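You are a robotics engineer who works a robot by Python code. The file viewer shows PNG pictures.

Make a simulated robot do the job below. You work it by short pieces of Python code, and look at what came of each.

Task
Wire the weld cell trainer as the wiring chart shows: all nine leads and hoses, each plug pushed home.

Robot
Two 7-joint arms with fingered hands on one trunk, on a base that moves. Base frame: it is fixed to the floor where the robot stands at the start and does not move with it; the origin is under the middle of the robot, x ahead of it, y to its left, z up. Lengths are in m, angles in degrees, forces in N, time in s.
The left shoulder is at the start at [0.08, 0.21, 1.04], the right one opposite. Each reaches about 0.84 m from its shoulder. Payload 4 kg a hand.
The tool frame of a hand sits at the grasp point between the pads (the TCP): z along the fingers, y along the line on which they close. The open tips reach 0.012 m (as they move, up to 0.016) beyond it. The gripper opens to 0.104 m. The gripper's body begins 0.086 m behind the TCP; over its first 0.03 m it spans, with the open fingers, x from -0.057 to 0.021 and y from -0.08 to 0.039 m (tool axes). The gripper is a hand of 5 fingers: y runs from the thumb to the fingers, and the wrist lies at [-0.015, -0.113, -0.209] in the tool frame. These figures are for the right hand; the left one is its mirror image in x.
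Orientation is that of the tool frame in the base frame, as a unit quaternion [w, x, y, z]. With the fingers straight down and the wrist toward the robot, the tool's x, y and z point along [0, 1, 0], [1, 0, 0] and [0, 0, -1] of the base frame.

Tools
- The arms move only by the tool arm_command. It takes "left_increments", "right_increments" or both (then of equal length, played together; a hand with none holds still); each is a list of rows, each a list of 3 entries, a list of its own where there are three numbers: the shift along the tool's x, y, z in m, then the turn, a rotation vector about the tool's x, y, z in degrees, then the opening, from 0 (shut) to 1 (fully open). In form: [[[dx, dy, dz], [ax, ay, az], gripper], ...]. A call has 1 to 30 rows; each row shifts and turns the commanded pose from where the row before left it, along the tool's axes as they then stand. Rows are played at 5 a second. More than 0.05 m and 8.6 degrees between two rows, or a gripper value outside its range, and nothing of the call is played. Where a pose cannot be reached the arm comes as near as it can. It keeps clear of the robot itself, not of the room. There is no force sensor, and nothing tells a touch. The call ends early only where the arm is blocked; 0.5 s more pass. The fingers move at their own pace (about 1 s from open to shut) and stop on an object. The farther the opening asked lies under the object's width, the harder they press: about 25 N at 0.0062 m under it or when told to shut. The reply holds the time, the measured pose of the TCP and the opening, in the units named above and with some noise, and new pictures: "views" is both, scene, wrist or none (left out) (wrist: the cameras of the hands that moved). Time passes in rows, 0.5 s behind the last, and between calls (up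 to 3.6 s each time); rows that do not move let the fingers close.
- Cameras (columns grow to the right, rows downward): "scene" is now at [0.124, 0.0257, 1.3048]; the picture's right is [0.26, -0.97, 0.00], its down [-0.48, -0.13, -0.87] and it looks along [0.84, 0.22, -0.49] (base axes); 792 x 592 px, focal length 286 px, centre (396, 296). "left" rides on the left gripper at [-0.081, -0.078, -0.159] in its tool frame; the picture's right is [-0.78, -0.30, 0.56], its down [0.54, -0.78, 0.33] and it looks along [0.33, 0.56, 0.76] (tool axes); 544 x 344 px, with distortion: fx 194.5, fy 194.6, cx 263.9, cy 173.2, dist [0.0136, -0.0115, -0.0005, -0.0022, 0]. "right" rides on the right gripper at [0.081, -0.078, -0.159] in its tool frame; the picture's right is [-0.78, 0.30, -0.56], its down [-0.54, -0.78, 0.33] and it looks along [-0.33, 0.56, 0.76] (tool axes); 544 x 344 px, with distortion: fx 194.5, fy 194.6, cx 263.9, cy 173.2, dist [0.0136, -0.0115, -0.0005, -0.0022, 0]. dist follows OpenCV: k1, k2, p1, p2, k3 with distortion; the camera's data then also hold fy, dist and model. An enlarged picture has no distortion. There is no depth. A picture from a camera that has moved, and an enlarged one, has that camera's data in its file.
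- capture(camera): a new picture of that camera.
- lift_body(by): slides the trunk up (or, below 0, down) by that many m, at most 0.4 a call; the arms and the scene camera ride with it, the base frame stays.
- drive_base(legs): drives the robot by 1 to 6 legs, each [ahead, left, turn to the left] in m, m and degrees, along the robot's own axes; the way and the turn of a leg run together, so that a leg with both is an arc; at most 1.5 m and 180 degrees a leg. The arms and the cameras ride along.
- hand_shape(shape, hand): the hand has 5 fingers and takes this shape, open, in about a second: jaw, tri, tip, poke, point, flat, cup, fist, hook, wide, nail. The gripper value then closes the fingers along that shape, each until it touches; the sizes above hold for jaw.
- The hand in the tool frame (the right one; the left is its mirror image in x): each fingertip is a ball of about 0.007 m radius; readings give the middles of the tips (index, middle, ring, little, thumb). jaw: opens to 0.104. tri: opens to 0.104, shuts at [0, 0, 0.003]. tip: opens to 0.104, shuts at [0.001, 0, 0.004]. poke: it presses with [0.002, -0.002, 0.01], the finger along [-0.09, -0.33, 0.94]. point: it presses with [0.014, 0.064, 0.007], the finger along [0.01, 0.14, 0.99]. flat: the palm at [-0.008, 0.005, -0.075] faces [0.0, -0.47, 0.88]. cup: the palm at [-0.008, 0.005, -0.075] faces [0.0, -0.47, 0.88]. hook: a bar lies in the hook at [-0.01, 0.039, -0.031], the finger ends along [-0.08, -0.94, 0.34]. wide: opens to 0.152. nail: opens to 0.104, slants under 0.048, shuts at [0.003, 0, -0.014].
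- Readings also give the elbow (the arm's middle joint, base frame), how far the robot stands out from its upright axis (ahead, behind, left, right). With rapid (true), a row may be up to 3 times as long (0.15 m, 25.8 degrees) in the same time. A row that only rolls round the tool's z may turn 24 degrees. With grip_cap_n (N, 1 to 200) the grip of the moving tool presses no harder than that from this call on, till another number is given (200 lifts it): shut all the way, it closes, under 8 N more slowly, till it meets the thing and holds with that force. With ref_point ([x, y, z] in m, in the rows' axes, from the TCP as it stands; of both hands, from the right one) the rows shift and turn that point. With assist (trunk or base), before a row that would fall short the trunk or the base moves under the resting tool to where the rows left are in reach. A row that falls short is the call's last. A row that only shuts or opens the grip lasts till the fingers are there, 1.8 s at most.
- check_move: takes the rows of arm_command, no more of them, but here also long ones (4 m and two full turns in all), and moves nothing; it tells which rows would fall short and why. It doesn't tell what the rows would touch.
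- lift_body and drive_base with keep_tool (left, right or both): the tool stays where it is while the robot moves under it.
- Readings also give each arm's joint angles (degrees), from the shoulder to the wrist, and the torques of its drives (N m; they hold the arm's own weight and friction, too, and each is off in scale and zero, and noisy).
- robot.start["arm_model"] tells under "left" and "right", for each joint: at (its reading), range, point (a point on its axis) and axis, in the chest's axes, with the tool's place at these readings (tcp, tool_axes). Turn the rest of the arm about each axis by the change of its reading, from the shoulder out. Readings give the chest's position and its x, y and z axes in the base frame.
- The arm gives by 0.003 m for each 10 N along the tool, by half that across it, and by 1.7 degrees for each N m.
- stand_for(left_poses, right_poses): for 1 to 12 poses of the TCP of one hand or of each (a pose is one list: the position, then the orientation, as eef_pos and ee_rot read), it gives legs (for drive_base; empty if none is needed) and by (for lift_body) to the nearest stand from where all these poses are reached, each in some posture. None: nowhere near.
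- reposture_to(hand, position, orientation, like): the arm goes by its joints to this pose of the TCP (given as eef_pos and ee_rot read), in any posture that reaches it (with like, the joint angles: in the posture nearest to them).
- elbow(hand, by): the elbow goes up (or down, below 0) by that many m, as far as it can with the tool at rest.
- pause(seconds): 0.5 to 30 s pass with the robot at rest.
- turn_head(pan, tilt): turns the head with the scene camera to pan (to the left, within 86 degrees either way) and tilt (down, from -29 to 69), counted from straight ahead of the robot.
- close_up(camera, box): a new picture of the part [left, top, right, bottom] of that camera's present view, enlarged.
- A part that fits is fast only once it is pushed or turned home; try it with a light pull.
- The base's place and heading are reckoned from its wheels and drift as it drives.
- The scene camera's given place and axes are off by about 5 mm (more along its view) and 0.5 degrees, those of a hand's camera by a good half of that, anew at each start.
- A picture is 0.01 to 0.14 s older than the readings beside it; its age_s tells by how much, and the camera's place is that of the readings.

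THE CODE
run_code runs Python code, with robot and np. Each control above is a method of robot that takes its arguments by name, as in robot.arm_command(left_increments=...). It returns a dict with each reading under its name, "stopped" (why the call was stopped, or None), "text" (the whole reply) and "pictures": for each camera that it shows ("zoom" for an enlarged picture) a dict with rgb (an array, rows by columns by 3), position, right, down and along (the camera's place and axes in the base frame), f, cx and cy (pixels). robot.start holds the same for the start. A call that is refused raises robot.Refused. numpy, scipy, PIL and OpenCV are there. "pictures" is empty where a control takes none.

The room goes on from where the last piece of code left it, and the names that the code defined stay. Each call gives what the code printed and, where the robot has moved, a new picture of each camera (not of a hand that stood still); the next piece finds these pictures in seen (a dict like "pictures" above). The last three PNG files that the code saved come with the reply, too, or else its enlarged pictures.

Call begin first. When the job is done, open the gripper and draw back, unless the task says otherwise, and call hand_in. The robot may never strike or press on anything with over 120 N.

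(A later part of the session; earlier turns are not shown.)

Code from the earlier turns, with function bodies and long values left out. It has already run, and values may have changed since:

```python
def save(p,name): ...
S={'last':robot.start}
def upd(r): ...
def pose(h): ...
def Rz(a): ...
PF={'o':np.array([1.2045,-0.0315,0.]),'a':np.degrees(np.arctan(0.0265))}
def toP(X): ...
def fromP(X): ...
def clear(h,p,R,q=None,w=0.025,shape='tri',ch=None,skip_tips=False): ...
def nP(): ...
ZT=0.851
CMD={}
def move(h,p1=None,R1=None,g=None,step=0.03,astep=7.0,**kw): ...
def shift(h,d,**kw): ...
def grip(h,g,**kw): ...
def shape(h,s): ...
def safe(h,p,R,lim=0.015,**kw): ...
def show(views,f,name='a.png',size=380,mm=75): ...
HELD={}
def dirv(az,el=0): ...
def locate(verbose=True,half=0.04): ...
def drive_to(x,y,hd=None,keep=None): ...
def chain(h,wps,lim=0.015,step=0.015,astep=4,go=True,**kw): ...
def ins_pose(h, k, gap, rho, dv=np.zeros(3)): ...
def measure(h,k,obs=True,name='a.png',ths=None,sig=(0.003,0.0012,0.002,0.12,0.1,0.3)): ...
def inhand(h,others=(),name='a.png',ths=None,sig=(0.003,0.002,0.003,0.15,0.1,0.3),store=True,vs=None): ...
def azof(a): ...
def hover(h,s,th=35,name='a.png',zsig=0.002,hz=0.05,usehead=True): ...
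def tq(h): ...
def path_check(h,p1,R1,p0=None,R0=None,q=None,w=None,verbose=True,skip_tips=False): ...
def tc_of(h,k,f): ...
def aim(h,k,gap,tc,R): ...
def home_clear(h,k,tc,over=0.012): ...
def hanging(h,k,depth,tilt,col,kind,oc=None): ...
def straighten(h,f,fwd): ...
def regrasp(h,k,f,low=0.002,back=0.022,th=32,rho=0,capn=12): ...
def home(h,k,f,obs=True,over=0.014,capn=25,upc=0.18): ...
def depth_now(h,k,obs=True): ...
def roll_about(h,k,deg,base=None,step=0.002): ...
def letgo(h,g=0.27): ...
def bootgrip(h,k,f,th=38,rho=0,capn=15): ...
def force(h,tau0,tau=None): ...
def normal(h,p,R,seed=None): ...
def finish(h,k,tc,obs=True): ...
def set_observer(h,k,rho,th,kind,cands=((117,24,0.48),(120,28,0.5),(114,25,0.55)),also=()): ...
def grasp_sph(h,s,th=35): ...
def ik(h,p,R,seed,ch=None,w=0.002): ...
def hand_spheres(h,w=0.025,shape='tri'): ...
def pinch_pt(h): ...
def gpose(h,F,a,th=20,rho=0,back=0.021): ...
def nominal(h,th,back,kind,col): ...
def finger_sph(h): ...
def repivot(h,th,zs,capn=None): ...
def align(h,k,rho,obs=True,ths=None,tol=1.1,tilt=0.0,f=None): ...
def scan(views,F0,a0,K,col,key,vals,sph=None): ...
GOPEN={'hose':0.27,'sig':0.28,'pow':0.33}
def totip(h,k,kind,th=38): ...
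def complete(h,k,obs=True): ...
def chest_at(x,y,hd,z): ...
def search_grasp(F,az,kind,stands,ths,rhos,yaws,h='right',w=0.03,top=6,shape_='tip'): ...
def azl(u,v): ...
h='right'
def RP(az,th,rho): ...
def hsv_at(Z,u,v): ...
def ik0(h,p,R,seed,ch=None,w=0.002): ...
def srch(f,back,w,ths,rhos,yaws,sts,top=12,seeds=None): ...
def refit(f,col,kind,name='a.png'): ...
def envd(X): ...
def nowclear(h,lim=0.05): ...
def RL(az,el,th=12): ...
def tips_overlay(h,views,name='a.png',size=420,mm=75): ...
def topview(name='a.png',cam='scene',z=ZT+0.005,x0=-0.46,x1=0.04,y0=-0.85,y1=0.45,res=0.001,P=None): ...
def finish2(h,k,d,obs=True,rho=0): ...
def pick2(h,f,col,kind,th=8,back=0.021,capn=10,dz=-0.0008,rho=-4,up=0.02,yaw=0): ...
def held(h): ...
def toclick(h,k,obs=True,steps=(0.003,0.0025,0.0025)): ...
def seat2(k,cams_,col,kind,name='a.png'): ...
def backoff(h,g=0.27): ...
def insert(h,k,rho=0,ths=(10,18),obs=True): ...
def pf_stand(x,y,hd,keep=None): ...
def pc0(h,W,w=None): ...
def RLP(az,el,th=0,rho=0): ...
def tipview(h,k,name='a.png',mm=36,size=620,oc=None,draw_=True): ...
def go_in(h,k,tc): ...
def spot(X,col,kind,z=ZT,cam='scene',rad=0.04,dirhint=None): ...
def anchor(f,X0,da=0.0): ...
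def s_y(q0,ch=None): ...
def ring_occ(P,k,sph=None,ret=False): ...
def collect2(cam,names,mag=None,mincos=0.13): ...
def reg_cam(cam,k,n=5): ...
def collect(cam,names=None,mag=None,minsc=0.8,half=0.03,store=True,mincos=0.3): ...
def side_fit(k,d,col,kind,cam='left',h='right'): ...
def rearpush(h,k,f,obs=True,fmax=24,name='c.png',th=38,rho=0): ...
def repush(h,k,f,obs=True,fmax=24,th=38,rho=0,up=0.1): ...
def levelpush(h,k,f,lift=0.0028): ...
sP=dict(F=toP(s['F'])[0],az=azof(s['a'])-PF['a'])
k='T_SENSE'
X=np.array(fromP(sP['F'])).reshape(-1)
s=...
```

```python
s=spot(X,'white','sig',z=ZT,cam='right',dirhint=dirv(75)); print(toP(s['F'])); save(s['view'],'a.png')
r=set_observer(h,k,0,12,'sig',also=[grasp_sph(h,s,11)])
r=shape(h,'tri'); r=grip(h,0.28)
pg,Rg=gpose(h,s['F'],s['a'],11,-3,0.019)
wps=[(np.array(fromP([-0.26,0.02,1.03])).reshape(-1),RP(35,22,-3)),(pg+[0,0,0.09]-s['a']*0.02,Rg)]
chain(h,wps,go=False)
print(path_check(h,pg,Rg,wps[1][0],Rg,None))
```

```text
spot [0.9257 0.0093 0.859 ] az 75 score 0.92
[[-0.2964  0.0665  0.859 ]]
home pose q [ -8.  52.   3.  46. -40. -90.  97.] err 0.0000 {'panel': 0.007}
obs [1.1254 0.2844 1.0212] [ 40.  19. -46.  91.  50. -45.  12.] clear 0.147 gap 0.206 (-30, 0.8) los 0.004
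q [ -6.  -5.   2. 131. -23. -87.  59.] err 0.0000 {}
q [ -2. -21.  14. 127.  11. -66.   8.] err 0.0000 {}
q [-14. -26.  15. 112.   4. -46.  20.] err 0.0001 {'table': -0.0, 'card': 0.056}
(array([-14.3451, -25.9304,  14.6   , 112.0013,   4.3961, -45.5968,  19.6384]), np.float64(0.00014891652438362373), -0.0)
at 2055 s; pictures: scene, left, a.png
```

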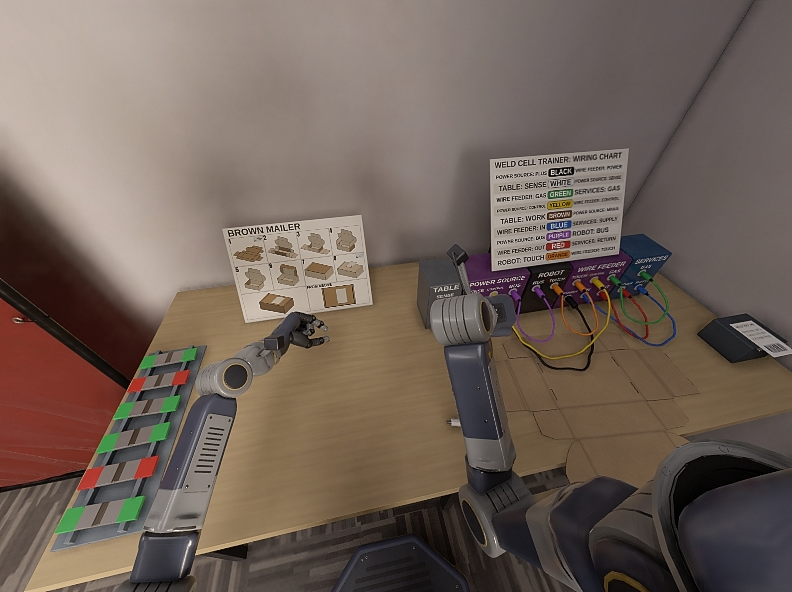

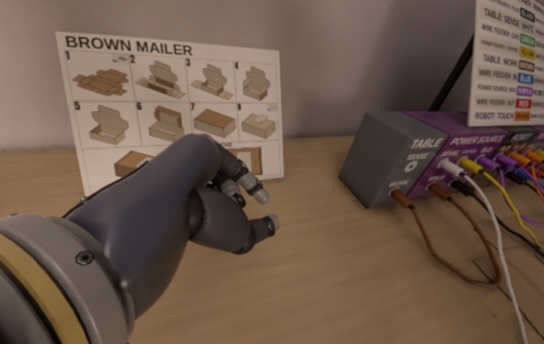

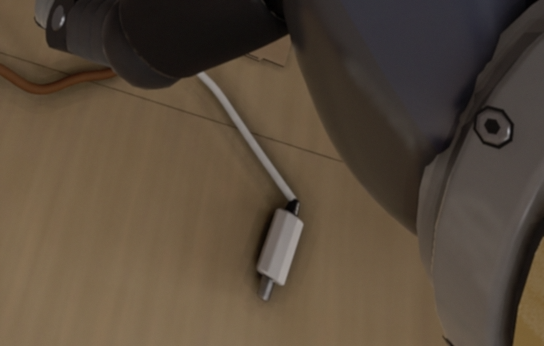

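```python
r=chain(h,wps,step=0.025,astep=6)
f=hover(h,s,th=11,zsig=0.0005)
```

```text
lying [0.925  0.0084 0.8587] az 77 under 0.8507 [0.63, 0.46] [(103.8, 0.0), (103.8, 0.1), (103.8, 0.0)] [ 0.9  0.6 -0.2]
at 2060 s; pictures: scene, right, a.png
```

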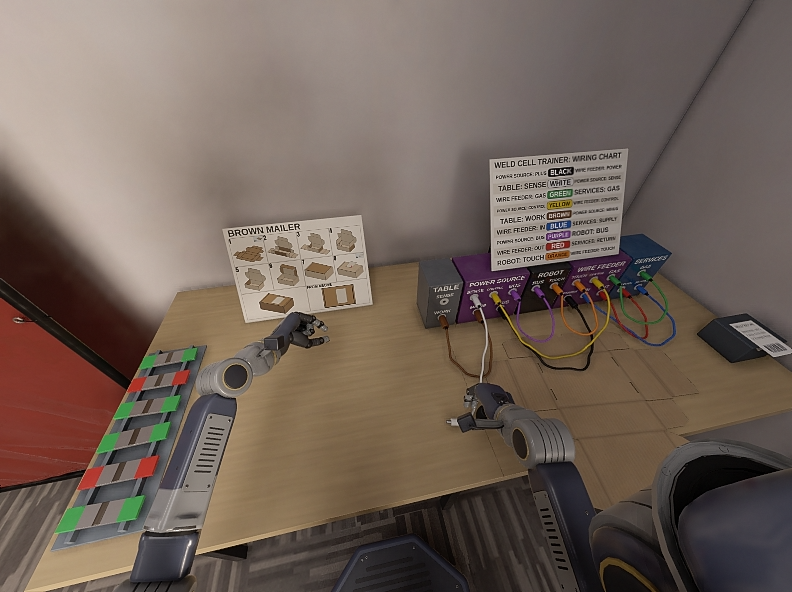

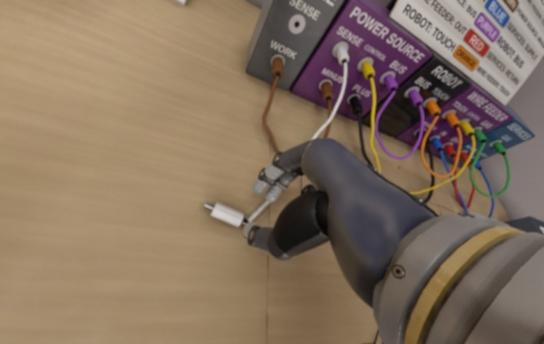

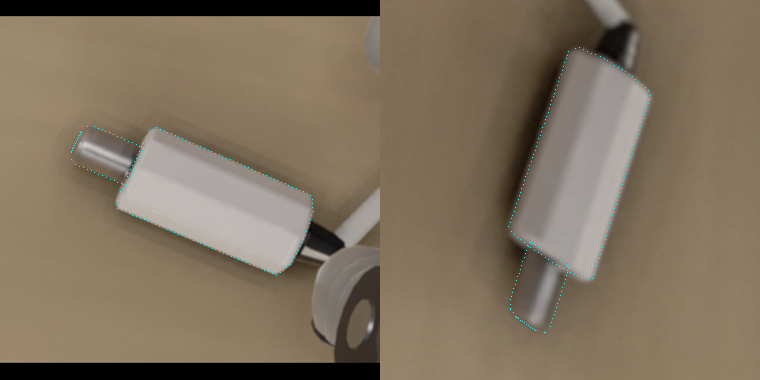

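```python
f['F'][2]=ZT+0.008; r=pick2(h,f,'white','sig',th=11,back=0.021,dz=-0.0015); fi=inhand(h,others=['scene'],ths=[11,20])
```

```text
at grasp [ 0.3 -0.2  0.7] z 0.8597 F [ 3.9  0.8 -6.4]
width 0.0113
width 0.0121
in hand theta 17.7 yaw 2.7 vs pinch (fwd,side,up) [20.2  0.4 -3.5] tip moved [-3.5  0.8  7.3] [0.53, 0.4] [(70.9, 0.0), (70.8, 0.0), (69.2, 0.1)]
at 2067 s; pictures: scene, right, a.png
```

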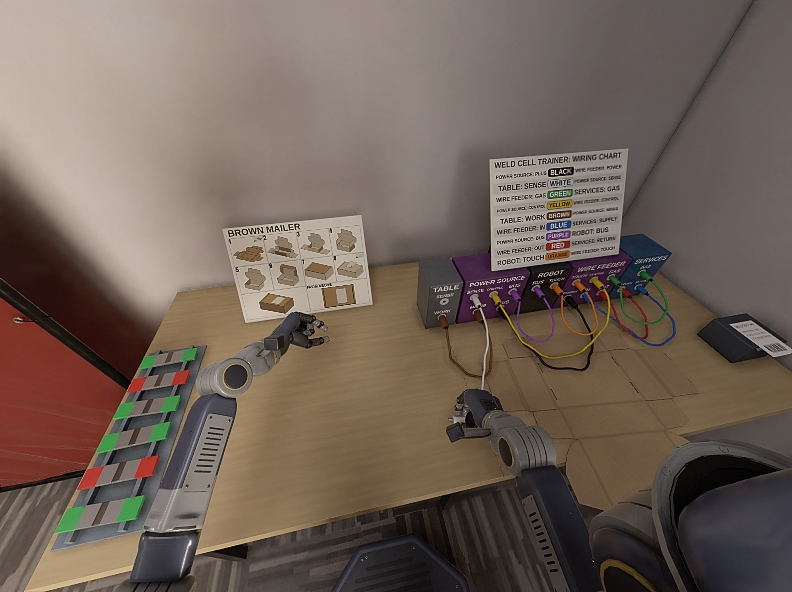

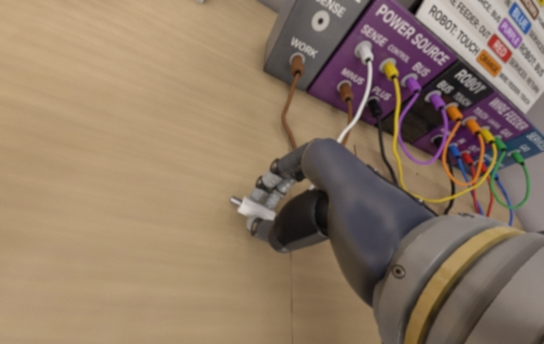

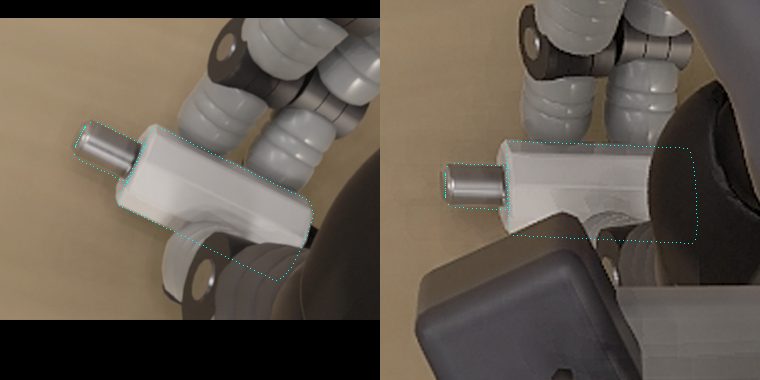

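```python
P=lambda *a: np.array(fromP(list(a))).reshape(-1)
wps=[(P(-0.27,0.045,0.92),RP(66,14,-3)),(P(-0.22,0.035,0.955),RP(45,16,-2)),(P(-0.16,0.015,0.98),RP(18,17,0)),(P(-0.11,0.0,0.985),RP(0,17,1))]
chain(h,wps,go=False)
r=chain(h,wps,step=0.012,astep=4); print(r['right_grip_width']); fi=inhand(h,others=['left'],ths=[12,20,28])
```

```text
q [ -4. -17.   7. 118.  -1. -59.  25.] err 0.0000 {'table': 0.038}
q [ -5.  -3.   0. 115. -20. -75.  52.] err 0.0000 {}
q [ -7.  17.  -2. 100. -33. -93.  77.] err 0.0000 {}
q [ -8.  32.  -1.  81. -38. -99.  93.] err 0.0000 {}
0.0112
in hand theta 13.3 yaw 0.8 vs pinch (fwd,side,up) [18.7 -0.  -0.5] tip moved [ 1.3 -2.  -6.4] [0.5, 0.61] [(82.0, 0.0), (81.8, 0.0), (81.7, 0.3)]
at 2072 s; pictures: scene, right, a.png
```

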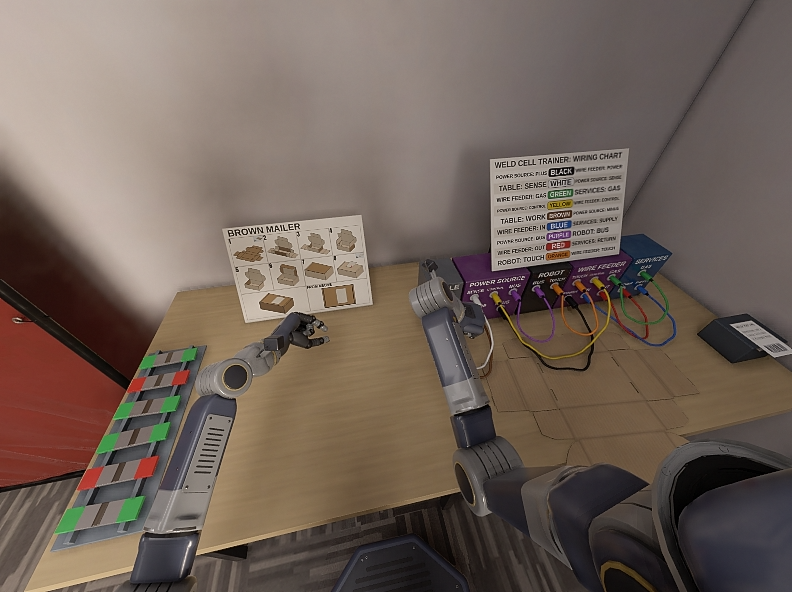

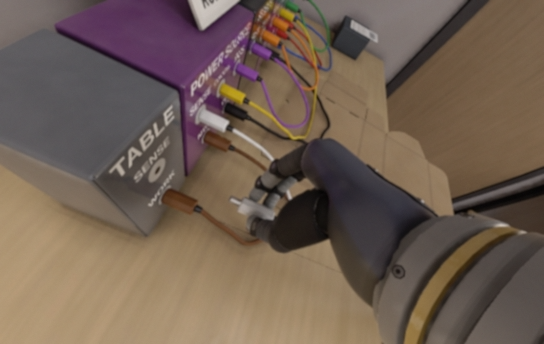

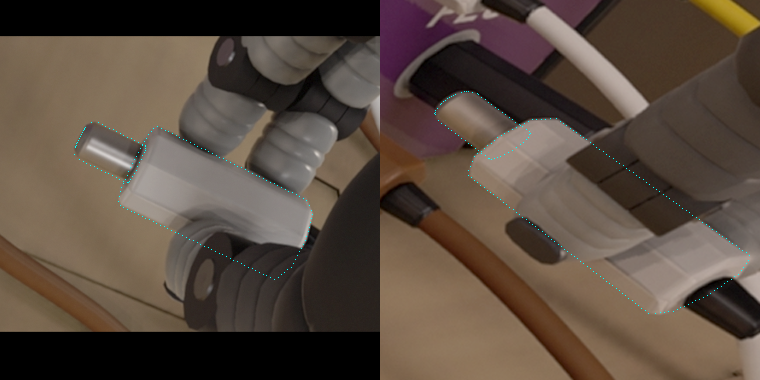

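```python
p,R=ins_pose(h,k,0.025,1); r=safe(h,p,R,lim=0.008,step=0.01,astep=3); tc,f=align(h,k,1,ths=[14],tol=0.85); print(home_clear(h,k,tc,0)); tipview(h,k,'b.png')
```

```text
in hand theta 13.0 yaw 0.7 vs pinch (fwd,side,up) [20.8 -0.7 -1.3] tip moved [ 1.9 -0.7  1.1] [0.49, 0.6] [(82.0, 0.0), (82.0, 0.2), (81.8, 0.4)]
T_SENSE tip (in,left,up) mm [-24.1   0.1   0.8] axis left 0.0 up 0.5 deg | rings 0 0 3 0.2 bias [0. 0. 0.] landing [-1.  -0.5  1. ] w 0.0112
in hand theta 13.1 yaw 0.7 vs pinch (fwd,side,up) [19.6  0.1 -1.3] tip moved [-1.2  0.8 -0.2] [0.49, 0.46] [(69.4, 0.0), (69.3, 0.0), (69.1, 0.0)]
T_SENSE tip (in,left,up) mm [-11.5  -2.2  -1.1] axis left 0.0 up 0.3 deg | rings 0 0 2 0.2 bias [0. 0. 0.] landing [ 0.4 -1.2 -0.5] w 0.0112
in hand theta 13.1 yaw 0.6 vs pinch (fwd,side,up) [21.7 -1.  -2.3] tip moved [ 1.8 -1.1  1.5] [0.49, 0.43] [(64.5, 0.0), (64.1, 0.2), (64.0, 0.2)]
T_SENSE tip (in,left,up) mm [-2.3  1.1 -0.6] axis left 0.1 up 0.5 deg | rings 0 0 3 0.2 bias [ 0. -0.  0.] landing [ 0.2 -0.3  0. ] w 0.0112
in hand theta 11.3 yaw -0.6 vs pinch (fwd,side,up) [19.1  0.3 -1.1] tip moved [-2.1  0.1 -2.2] [0.5, 0.42] [(66.9, 0.0), (66.8, 0.0), (66.8, 0.1)]
T_SENSE tip (in,left,up) mm [-4.3  0.6  1. ] axis left 1.3 up 2.4 deg | rings 0 0 3 0.2 bias [0. 0. 0.] landing [ 0.8  0.1 -0.3] w 0.0104
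at home: q [ -8.  49.   3.  50. -39. -89.  96.] err 0.0000 {'plugs': 0.032, 'panel(body)': 0.023}
(0.023, np.float64(4.944089011124335e-06))
at 2076 s; pictures: scene, right, a.png, b.png
```

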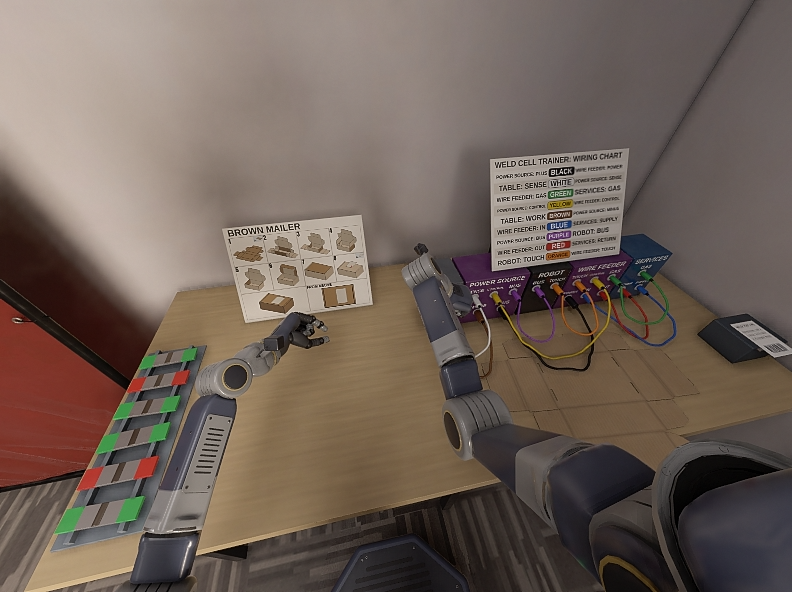

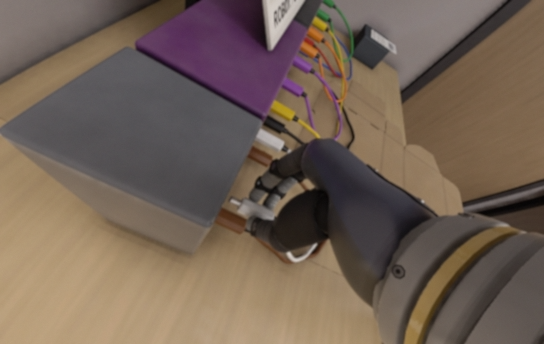

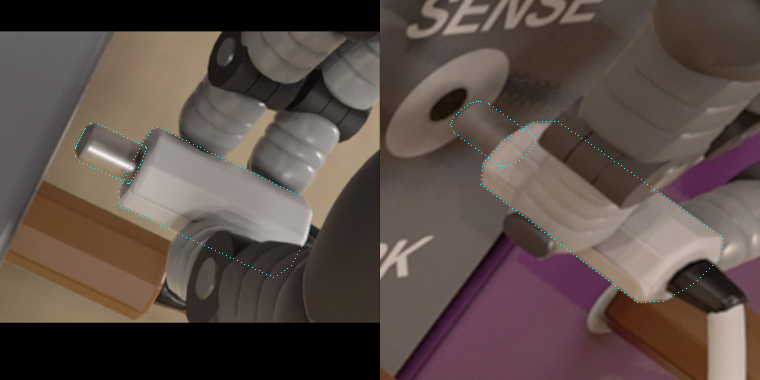

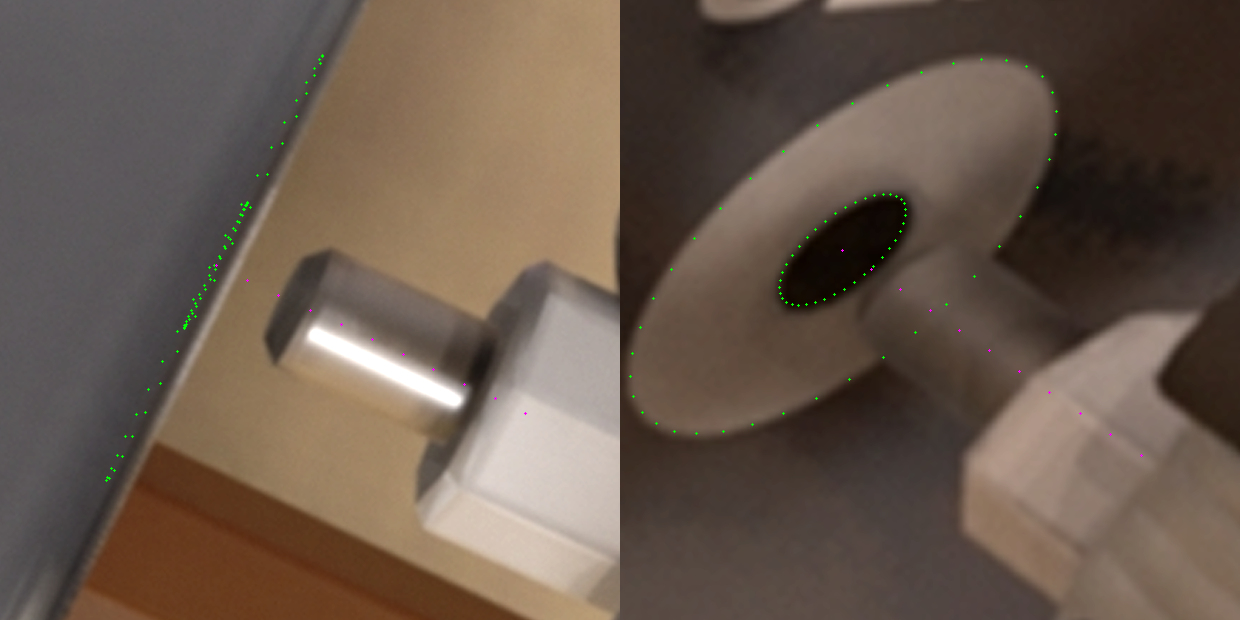

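```python
f=go_in(h,k,tc); print((pose(h)[0]-CMD[h][0])*1000)
```

```text
in hand theta 8.5 yaw -3.3 vs pinch (fwd,side,up) [17.1 -0.9 -1.5] tip moved [-2.7 -2.4 -1.7] [0.36, 0.45] [(55.0, 0.0), (54.9, 0.0), (54.5, 0.1)]
T_SENSE tip (in,left,up) mm [-0.2  1.   1.2] axis left 3.8 up 4.9 deg | rings 0 0 2 0.3 bias [ 0. -0.  0.] landing [-2.8 -1.5 -0.2] w 0.0096
[-2.7819 -1.4523 -0.2016]
at 2077 s; pictures: scene, right, b.png, a.png
```

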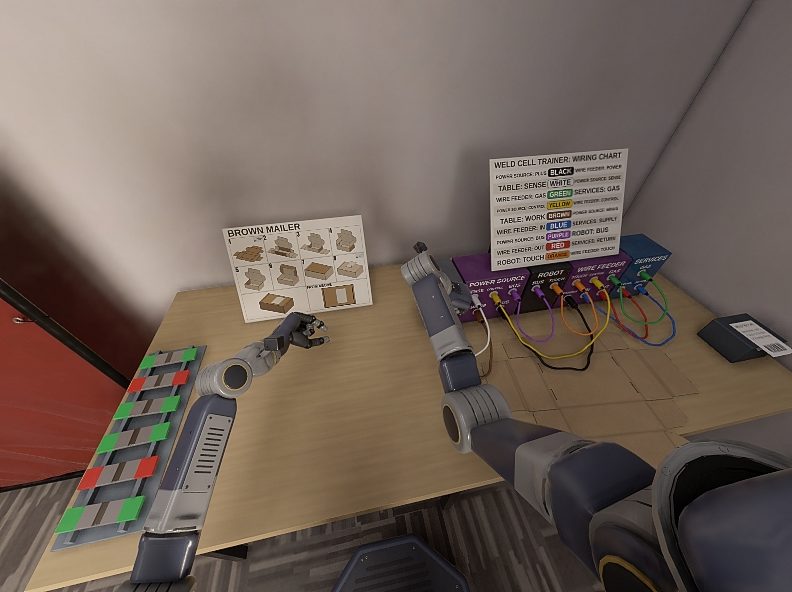

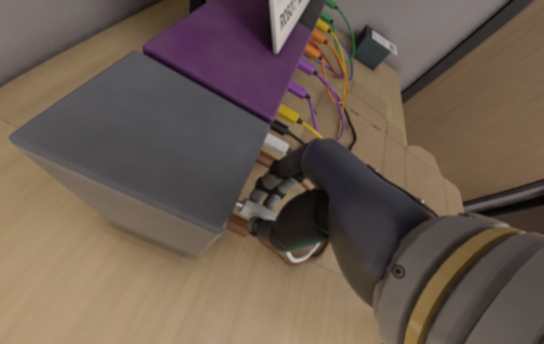

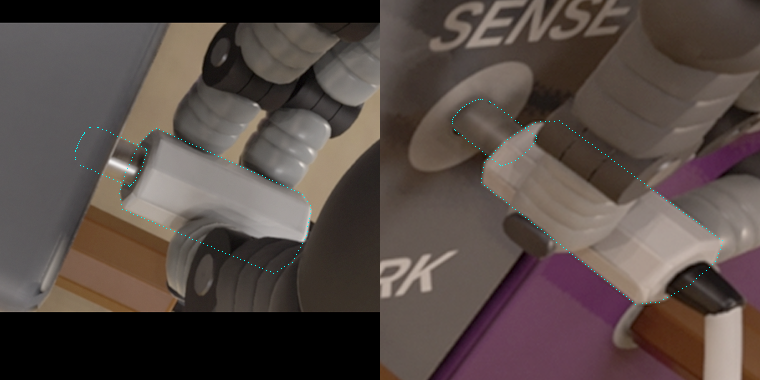

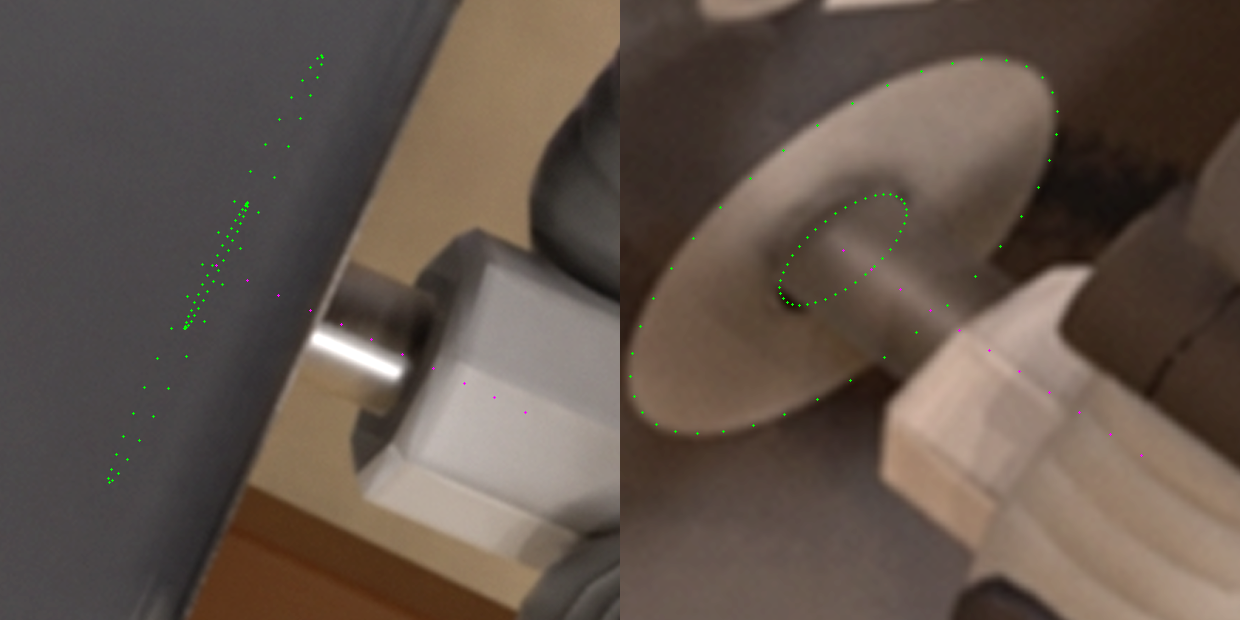

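```python
r=shift(h,-nP()*0.009,step=0.003,learn=False); f=measure(h,k,name='b.png'); f=measure(h,k,name='b.png'); tipview(h,k,'a.png')
```

```text
in hand theta 12.4 yaw 2.4 vs pinch (fwd,side,up) [19.3 -1.9 -2.2] tip moved [2.7 1.7 3.2] [0.48, 0.46] [(65.5, 0.0), (65.5, 0.2), (65.5, 0.1)]
T_SENSE tip (in,left,up) mm [-2.1  0.   0.6] axis left -1.6 up 1.2 deg | rings 0 0 2 0.1 bias [ 0. -0.  0.] landing [ 1.  -0.9  1.4] w 0.01
in hand theta 12.4 yaw 2.3 vs pinch (fwd,side,up) [19.3 -1.8 -2.4] tip moved [-0.1  0.1  0.2] [0.47, 0.46] [(67.5, 0.0), (67.4, 0.2), (67.3, 0.2)]
T_SENSE tip (in,left,up) mm [-2.1 -0.   0.4] axis left -1.5 up 1.2 deg | rings 0 0 2 0.1 bias [ 0. -0.  0.] landing [ 1.  -0.9  1.4] w 0.01
at 2078 s; pictures: scene, right, b.png, a.png
```

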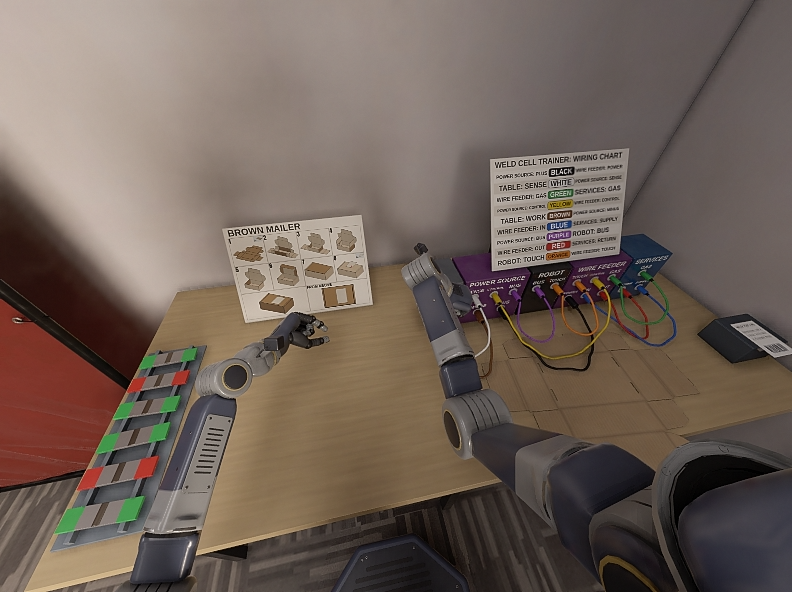

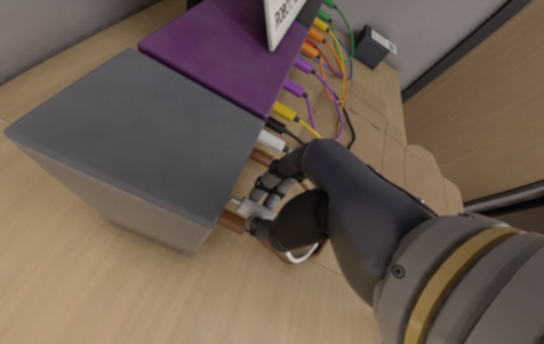

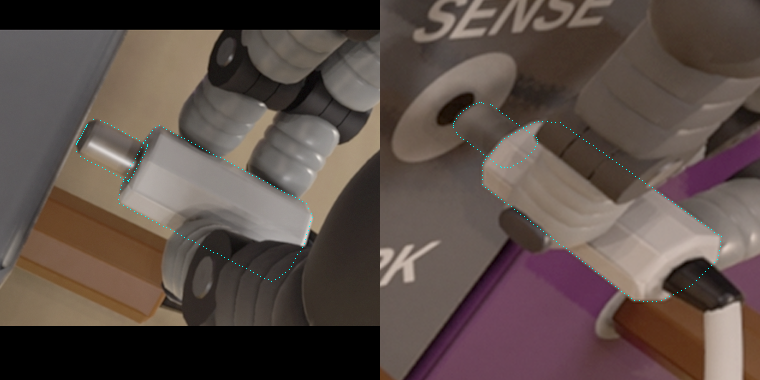

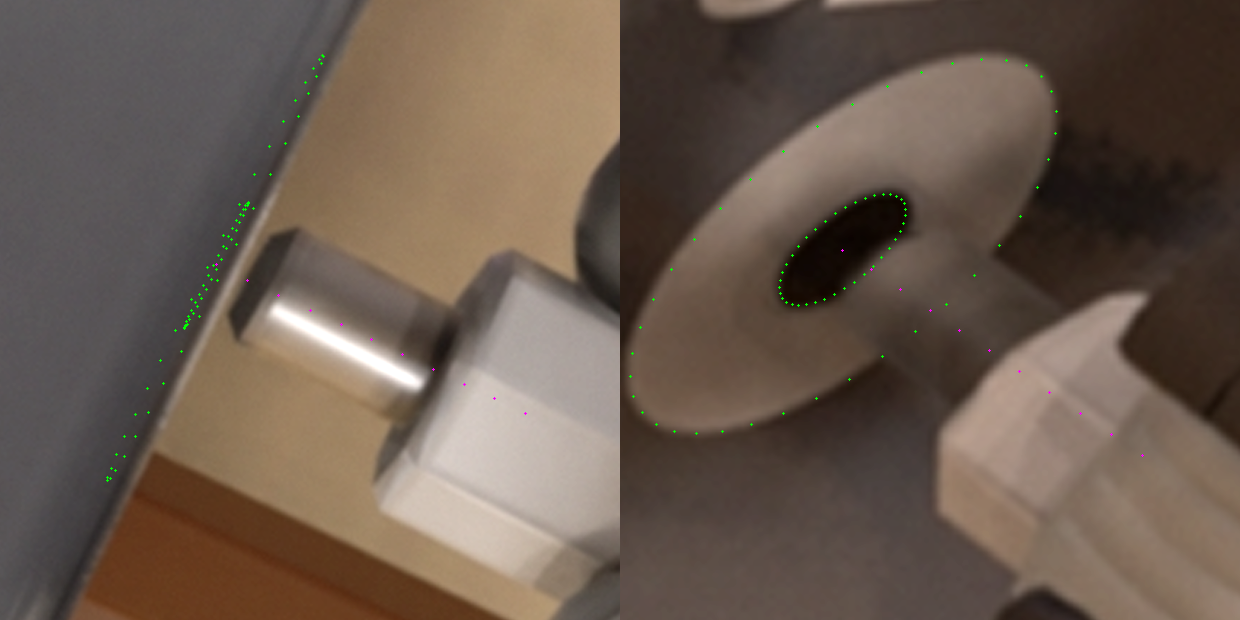

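```python
tc=tc_of(h,k,f); p,R=aim(h,k,-0.0025,tc,CMD[h][1]); print((p-CMD[h][0])*1000)
r=move(h,p+[0,0,-0.0003],R,step=0.0015,learn=False); f=measure(h,k,name='b.png'); tipview(h,k,'a.png')
```

```text
[ 5.2911 -0.5743  0.5843]
in hand theta 14.3 yaw 4.0 vs pinch (fwd,side,up) [18.7 -0.2 -1.6] tip moved [-0.7  2.6  0.1] [0.32, 0.47] [(54.5, 0.0), (54.3, 0.2), (54.3, 0.1)]
T_SENSE tip (in,left,up) mm [ 1.7 -2.8 -1.5] axis left -3.2 up -0.8 deg | rings 0 0 3 1.1 bias [0. 0. 0.] landing [ 0.1 -0.5 -0.4] w 0.0103
at 2079 s; pictures: scene, right, b.png, a.png
```

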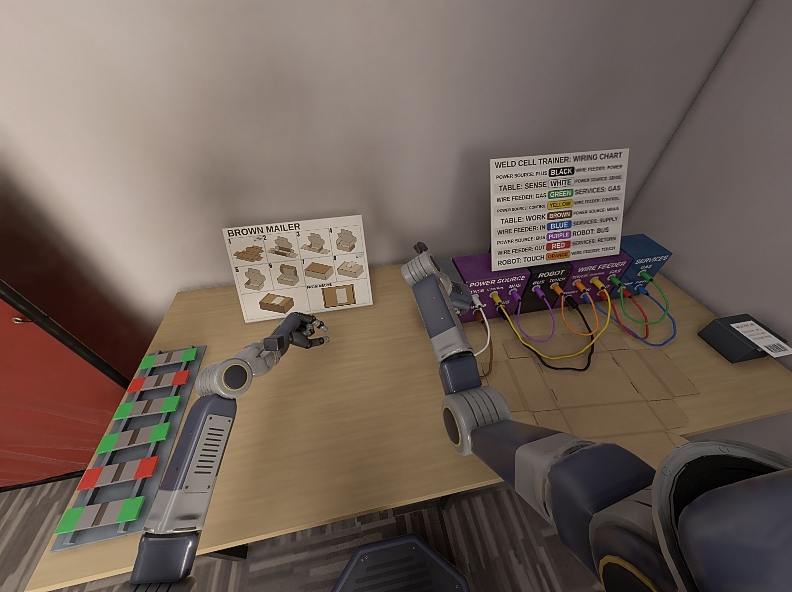

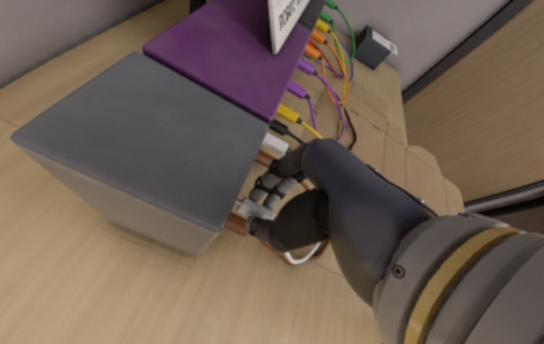

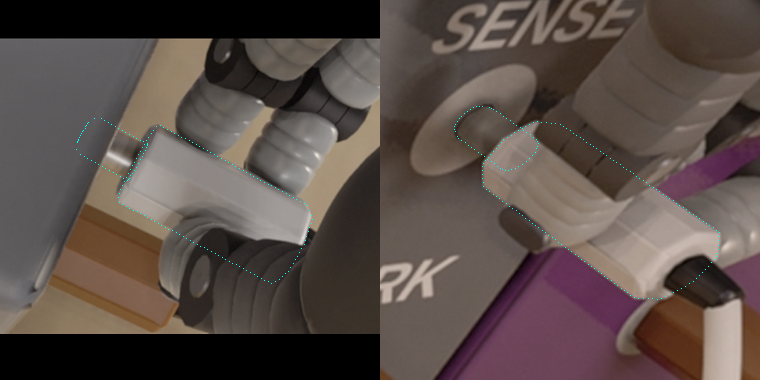

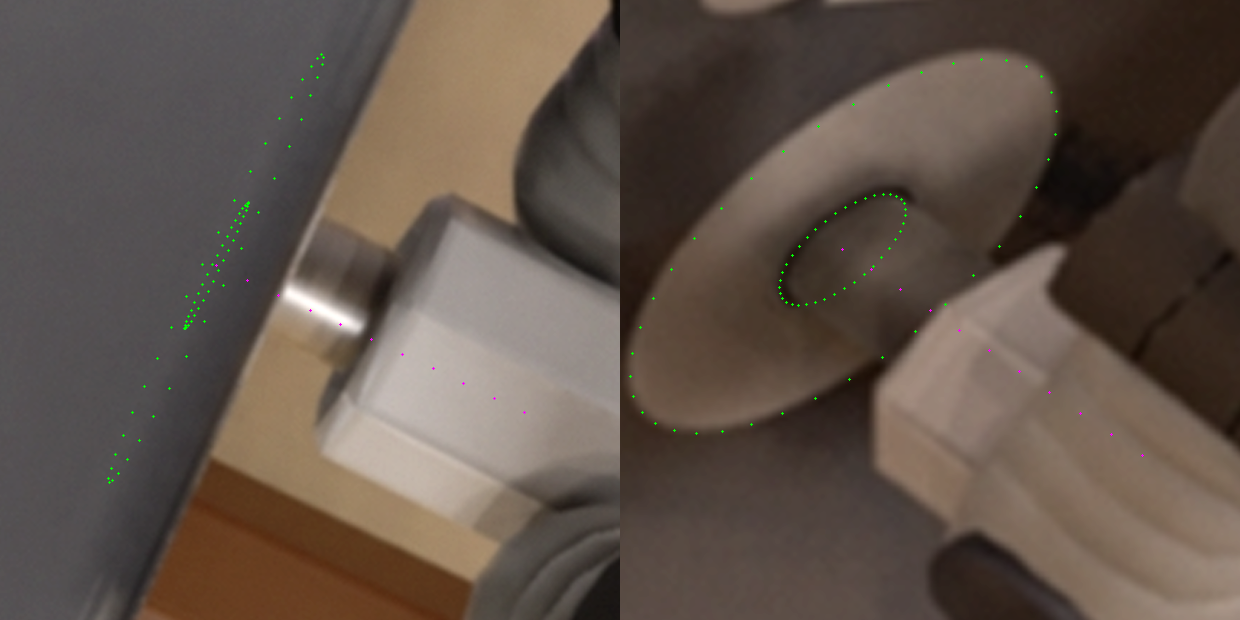

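```python
r=upd(robot.pause(seconds=0.5)); f=measure(h,k,name='b.png')
r=shift(h,Rz(PF['a'])@np.array([0.004,0.0003,0.0002]),step=0.002,learn=False); f=measure(h,k,name='b.png'); tipview(h,k,'a.png')
```

```text
in hand theta 14.6 yaw 4.1 vs pinch (fwd,side,up) [18.6 -0.1 -1.8] tip moved [-0.2  0.1  0.3] [0.34, 0.47] [(56.2, 0.0), (56.2, 0.2), (56.1, 0.2)]
T_SENSE tip (in,left,up) mm [ 1.6 -2.8 -1.7] axis left -3.3 up -1.0 deg | rings 0 0 3 1.1 bias [ 0. -0.  0.] landing [ 0.1 -0.5 -0.3] w 0.0103
in hand theta 14.9 yaw 3.9 vs pinch (fwd,side,up) [19.5 -1.6 -2.9] tip moved [-0.4 -1.3  1.2] [0.3, 0.42] [(49.3, 0.0), (49.0, 0.2), (49.0, 0.4)]
T_SENSE tip (in,left,up) mm [ 4.4 -2.4 -2. ] axis left -3.2 up -1.2 deg | rings 0 0 2 0.1 bias [ 0. -0.  0.] landing [-0.9 -1.6  0.4] w 0.0109
at 2081 s; pictures: scene, right, b.png, a.png
```

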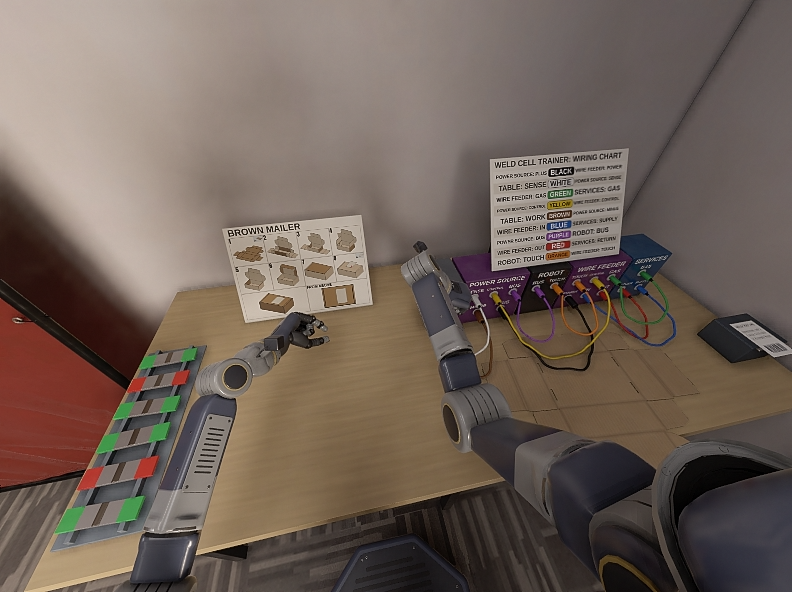

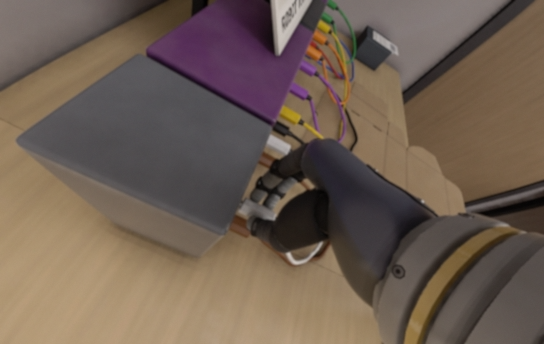

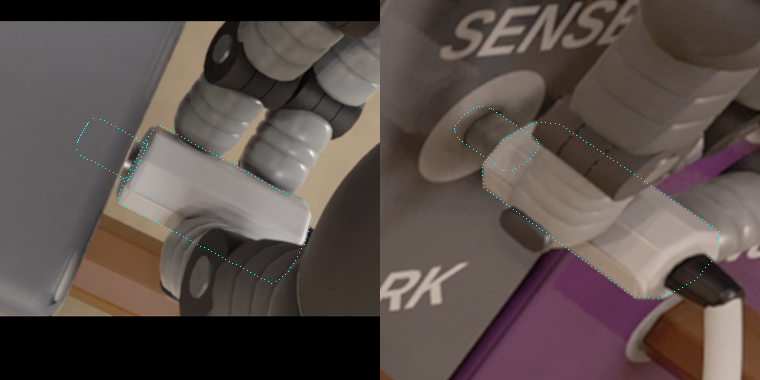

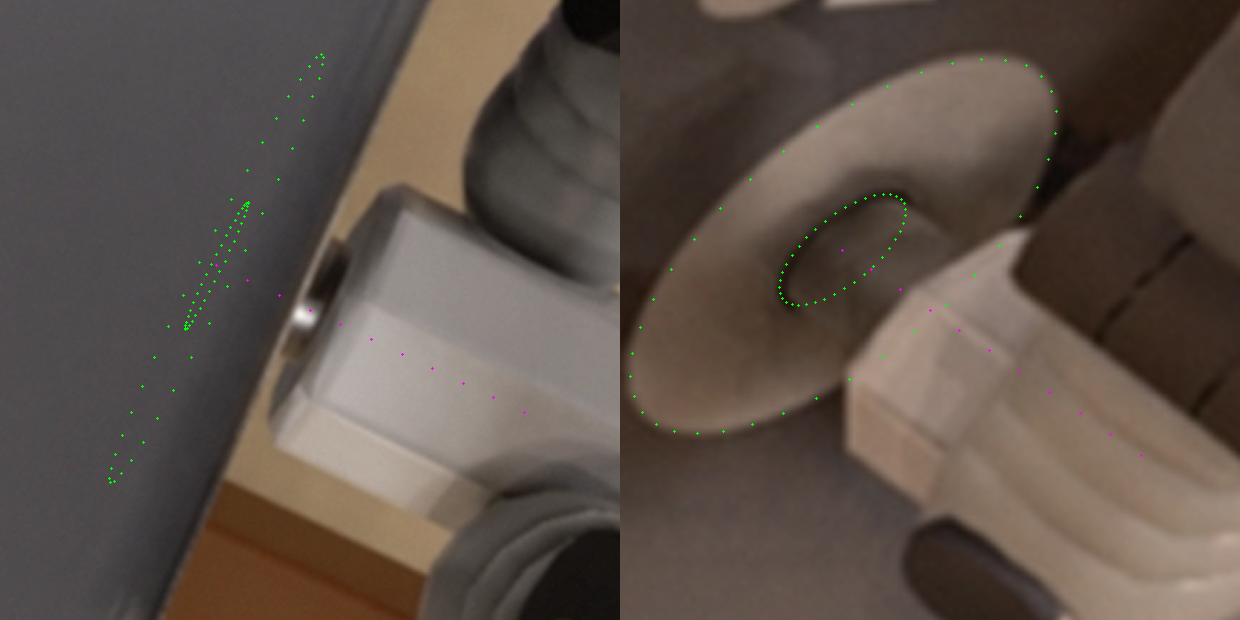

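```python
r=shift(h,Rz(PF['a'])@np.array([0.0035,0.0002,0.0002]),step=0.0018,learn=False); f=measure(h,k,name='b.png'); tipview(h,k,'a.png')
```

```text
in hand theta 14.9 yaw 2.7 vs pinch (fwd,side,up) [15.8  0.7 -2.9] tip moved [-3.7  1.4 -1. ] [0.28, 0.34] [(39.2, 0.0), (39.2, 0.1), (39.0, 0.2)]
T_SENSE tip (in,left,up) mm [ 3.3 -2.9 -1.5] axis left -2.0 up -1.2 deg | rings 0 0 3 0.5 bias [ 0. -0.  0.] landing [-1.8 -0.8  0.7] w 0.0108
at 2082 s; pictures: scene, b.png, a.png
```

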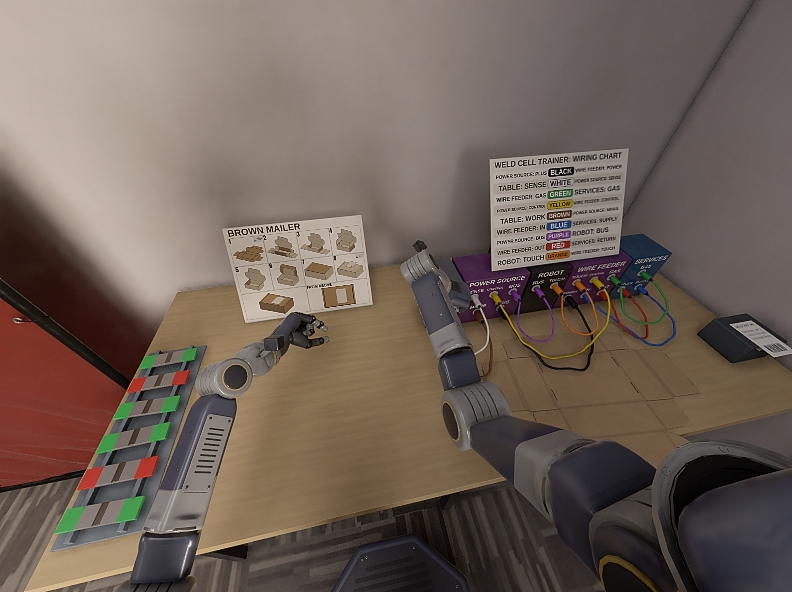

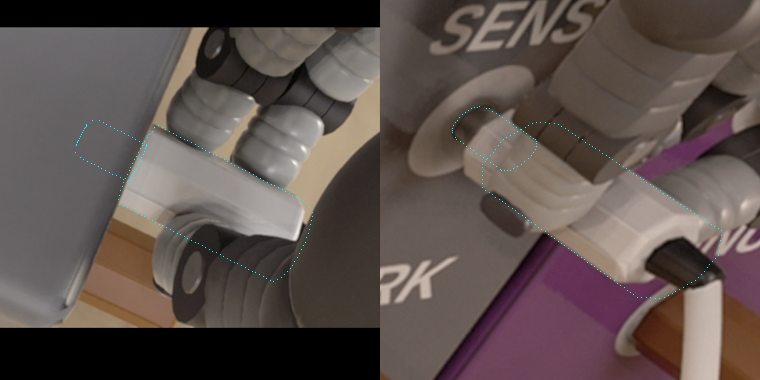

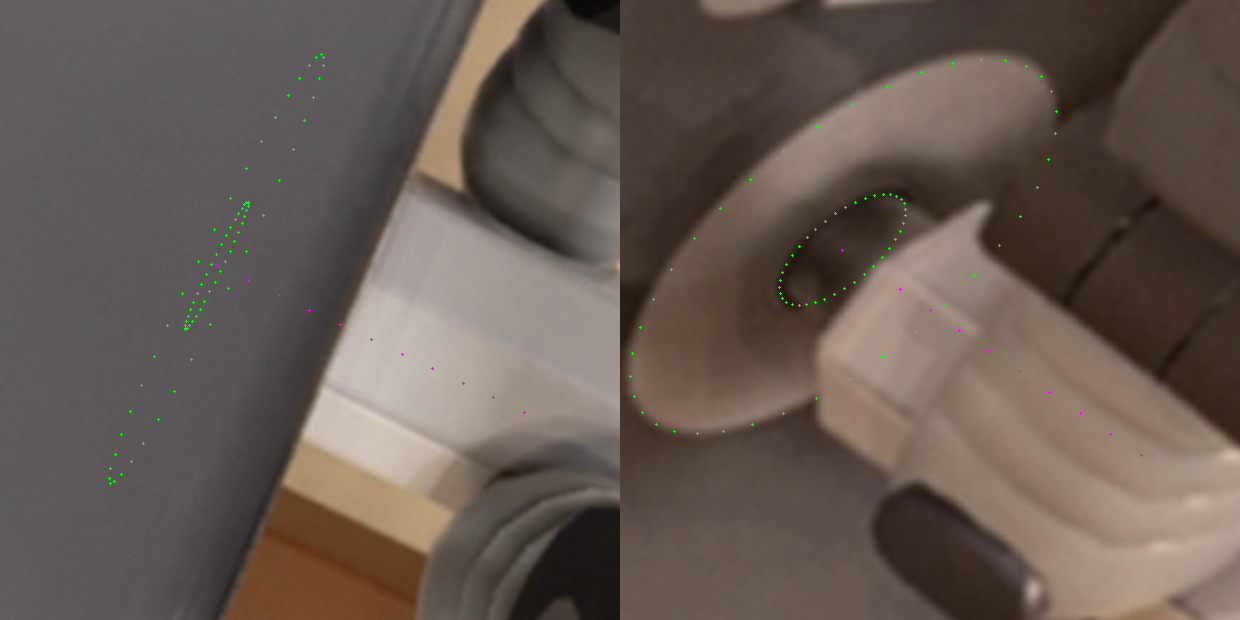

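```python
kind,col=HELD[h]
e=pose(h)[0]-CMD[h][0]; r=shift(h,e*0.7,step=0.004,learn=False); r=grip(h,GOPEN[kind]-0.02); r=shift(h,[-0.02,0,0.03],step=0.008); r=shift(h,[-0.05,0,0.04],step=0.02)
r=totip(h,k,kind)
f=hanging(h,k,0.0068,3,col,kind,'left'); d,v,g=side_fit(k,0.0055,col,kind); show([v],g,'b.png',size=500,mm=75)
```

```text
tip [ 6.1 -0.6 -1.2] axis [-2.4 -0.8] [0.52, 0.48] [(91.0, 0.0), (91.0, 0.0), (90.9, 0.3)] bias [-0.2  0.4  0.1]
  shoulder [-5.9 -0.7 -0.5] axis up -1.2 [0.5]
at 2092 s; pictures: scene, right, a.png, b.png
```

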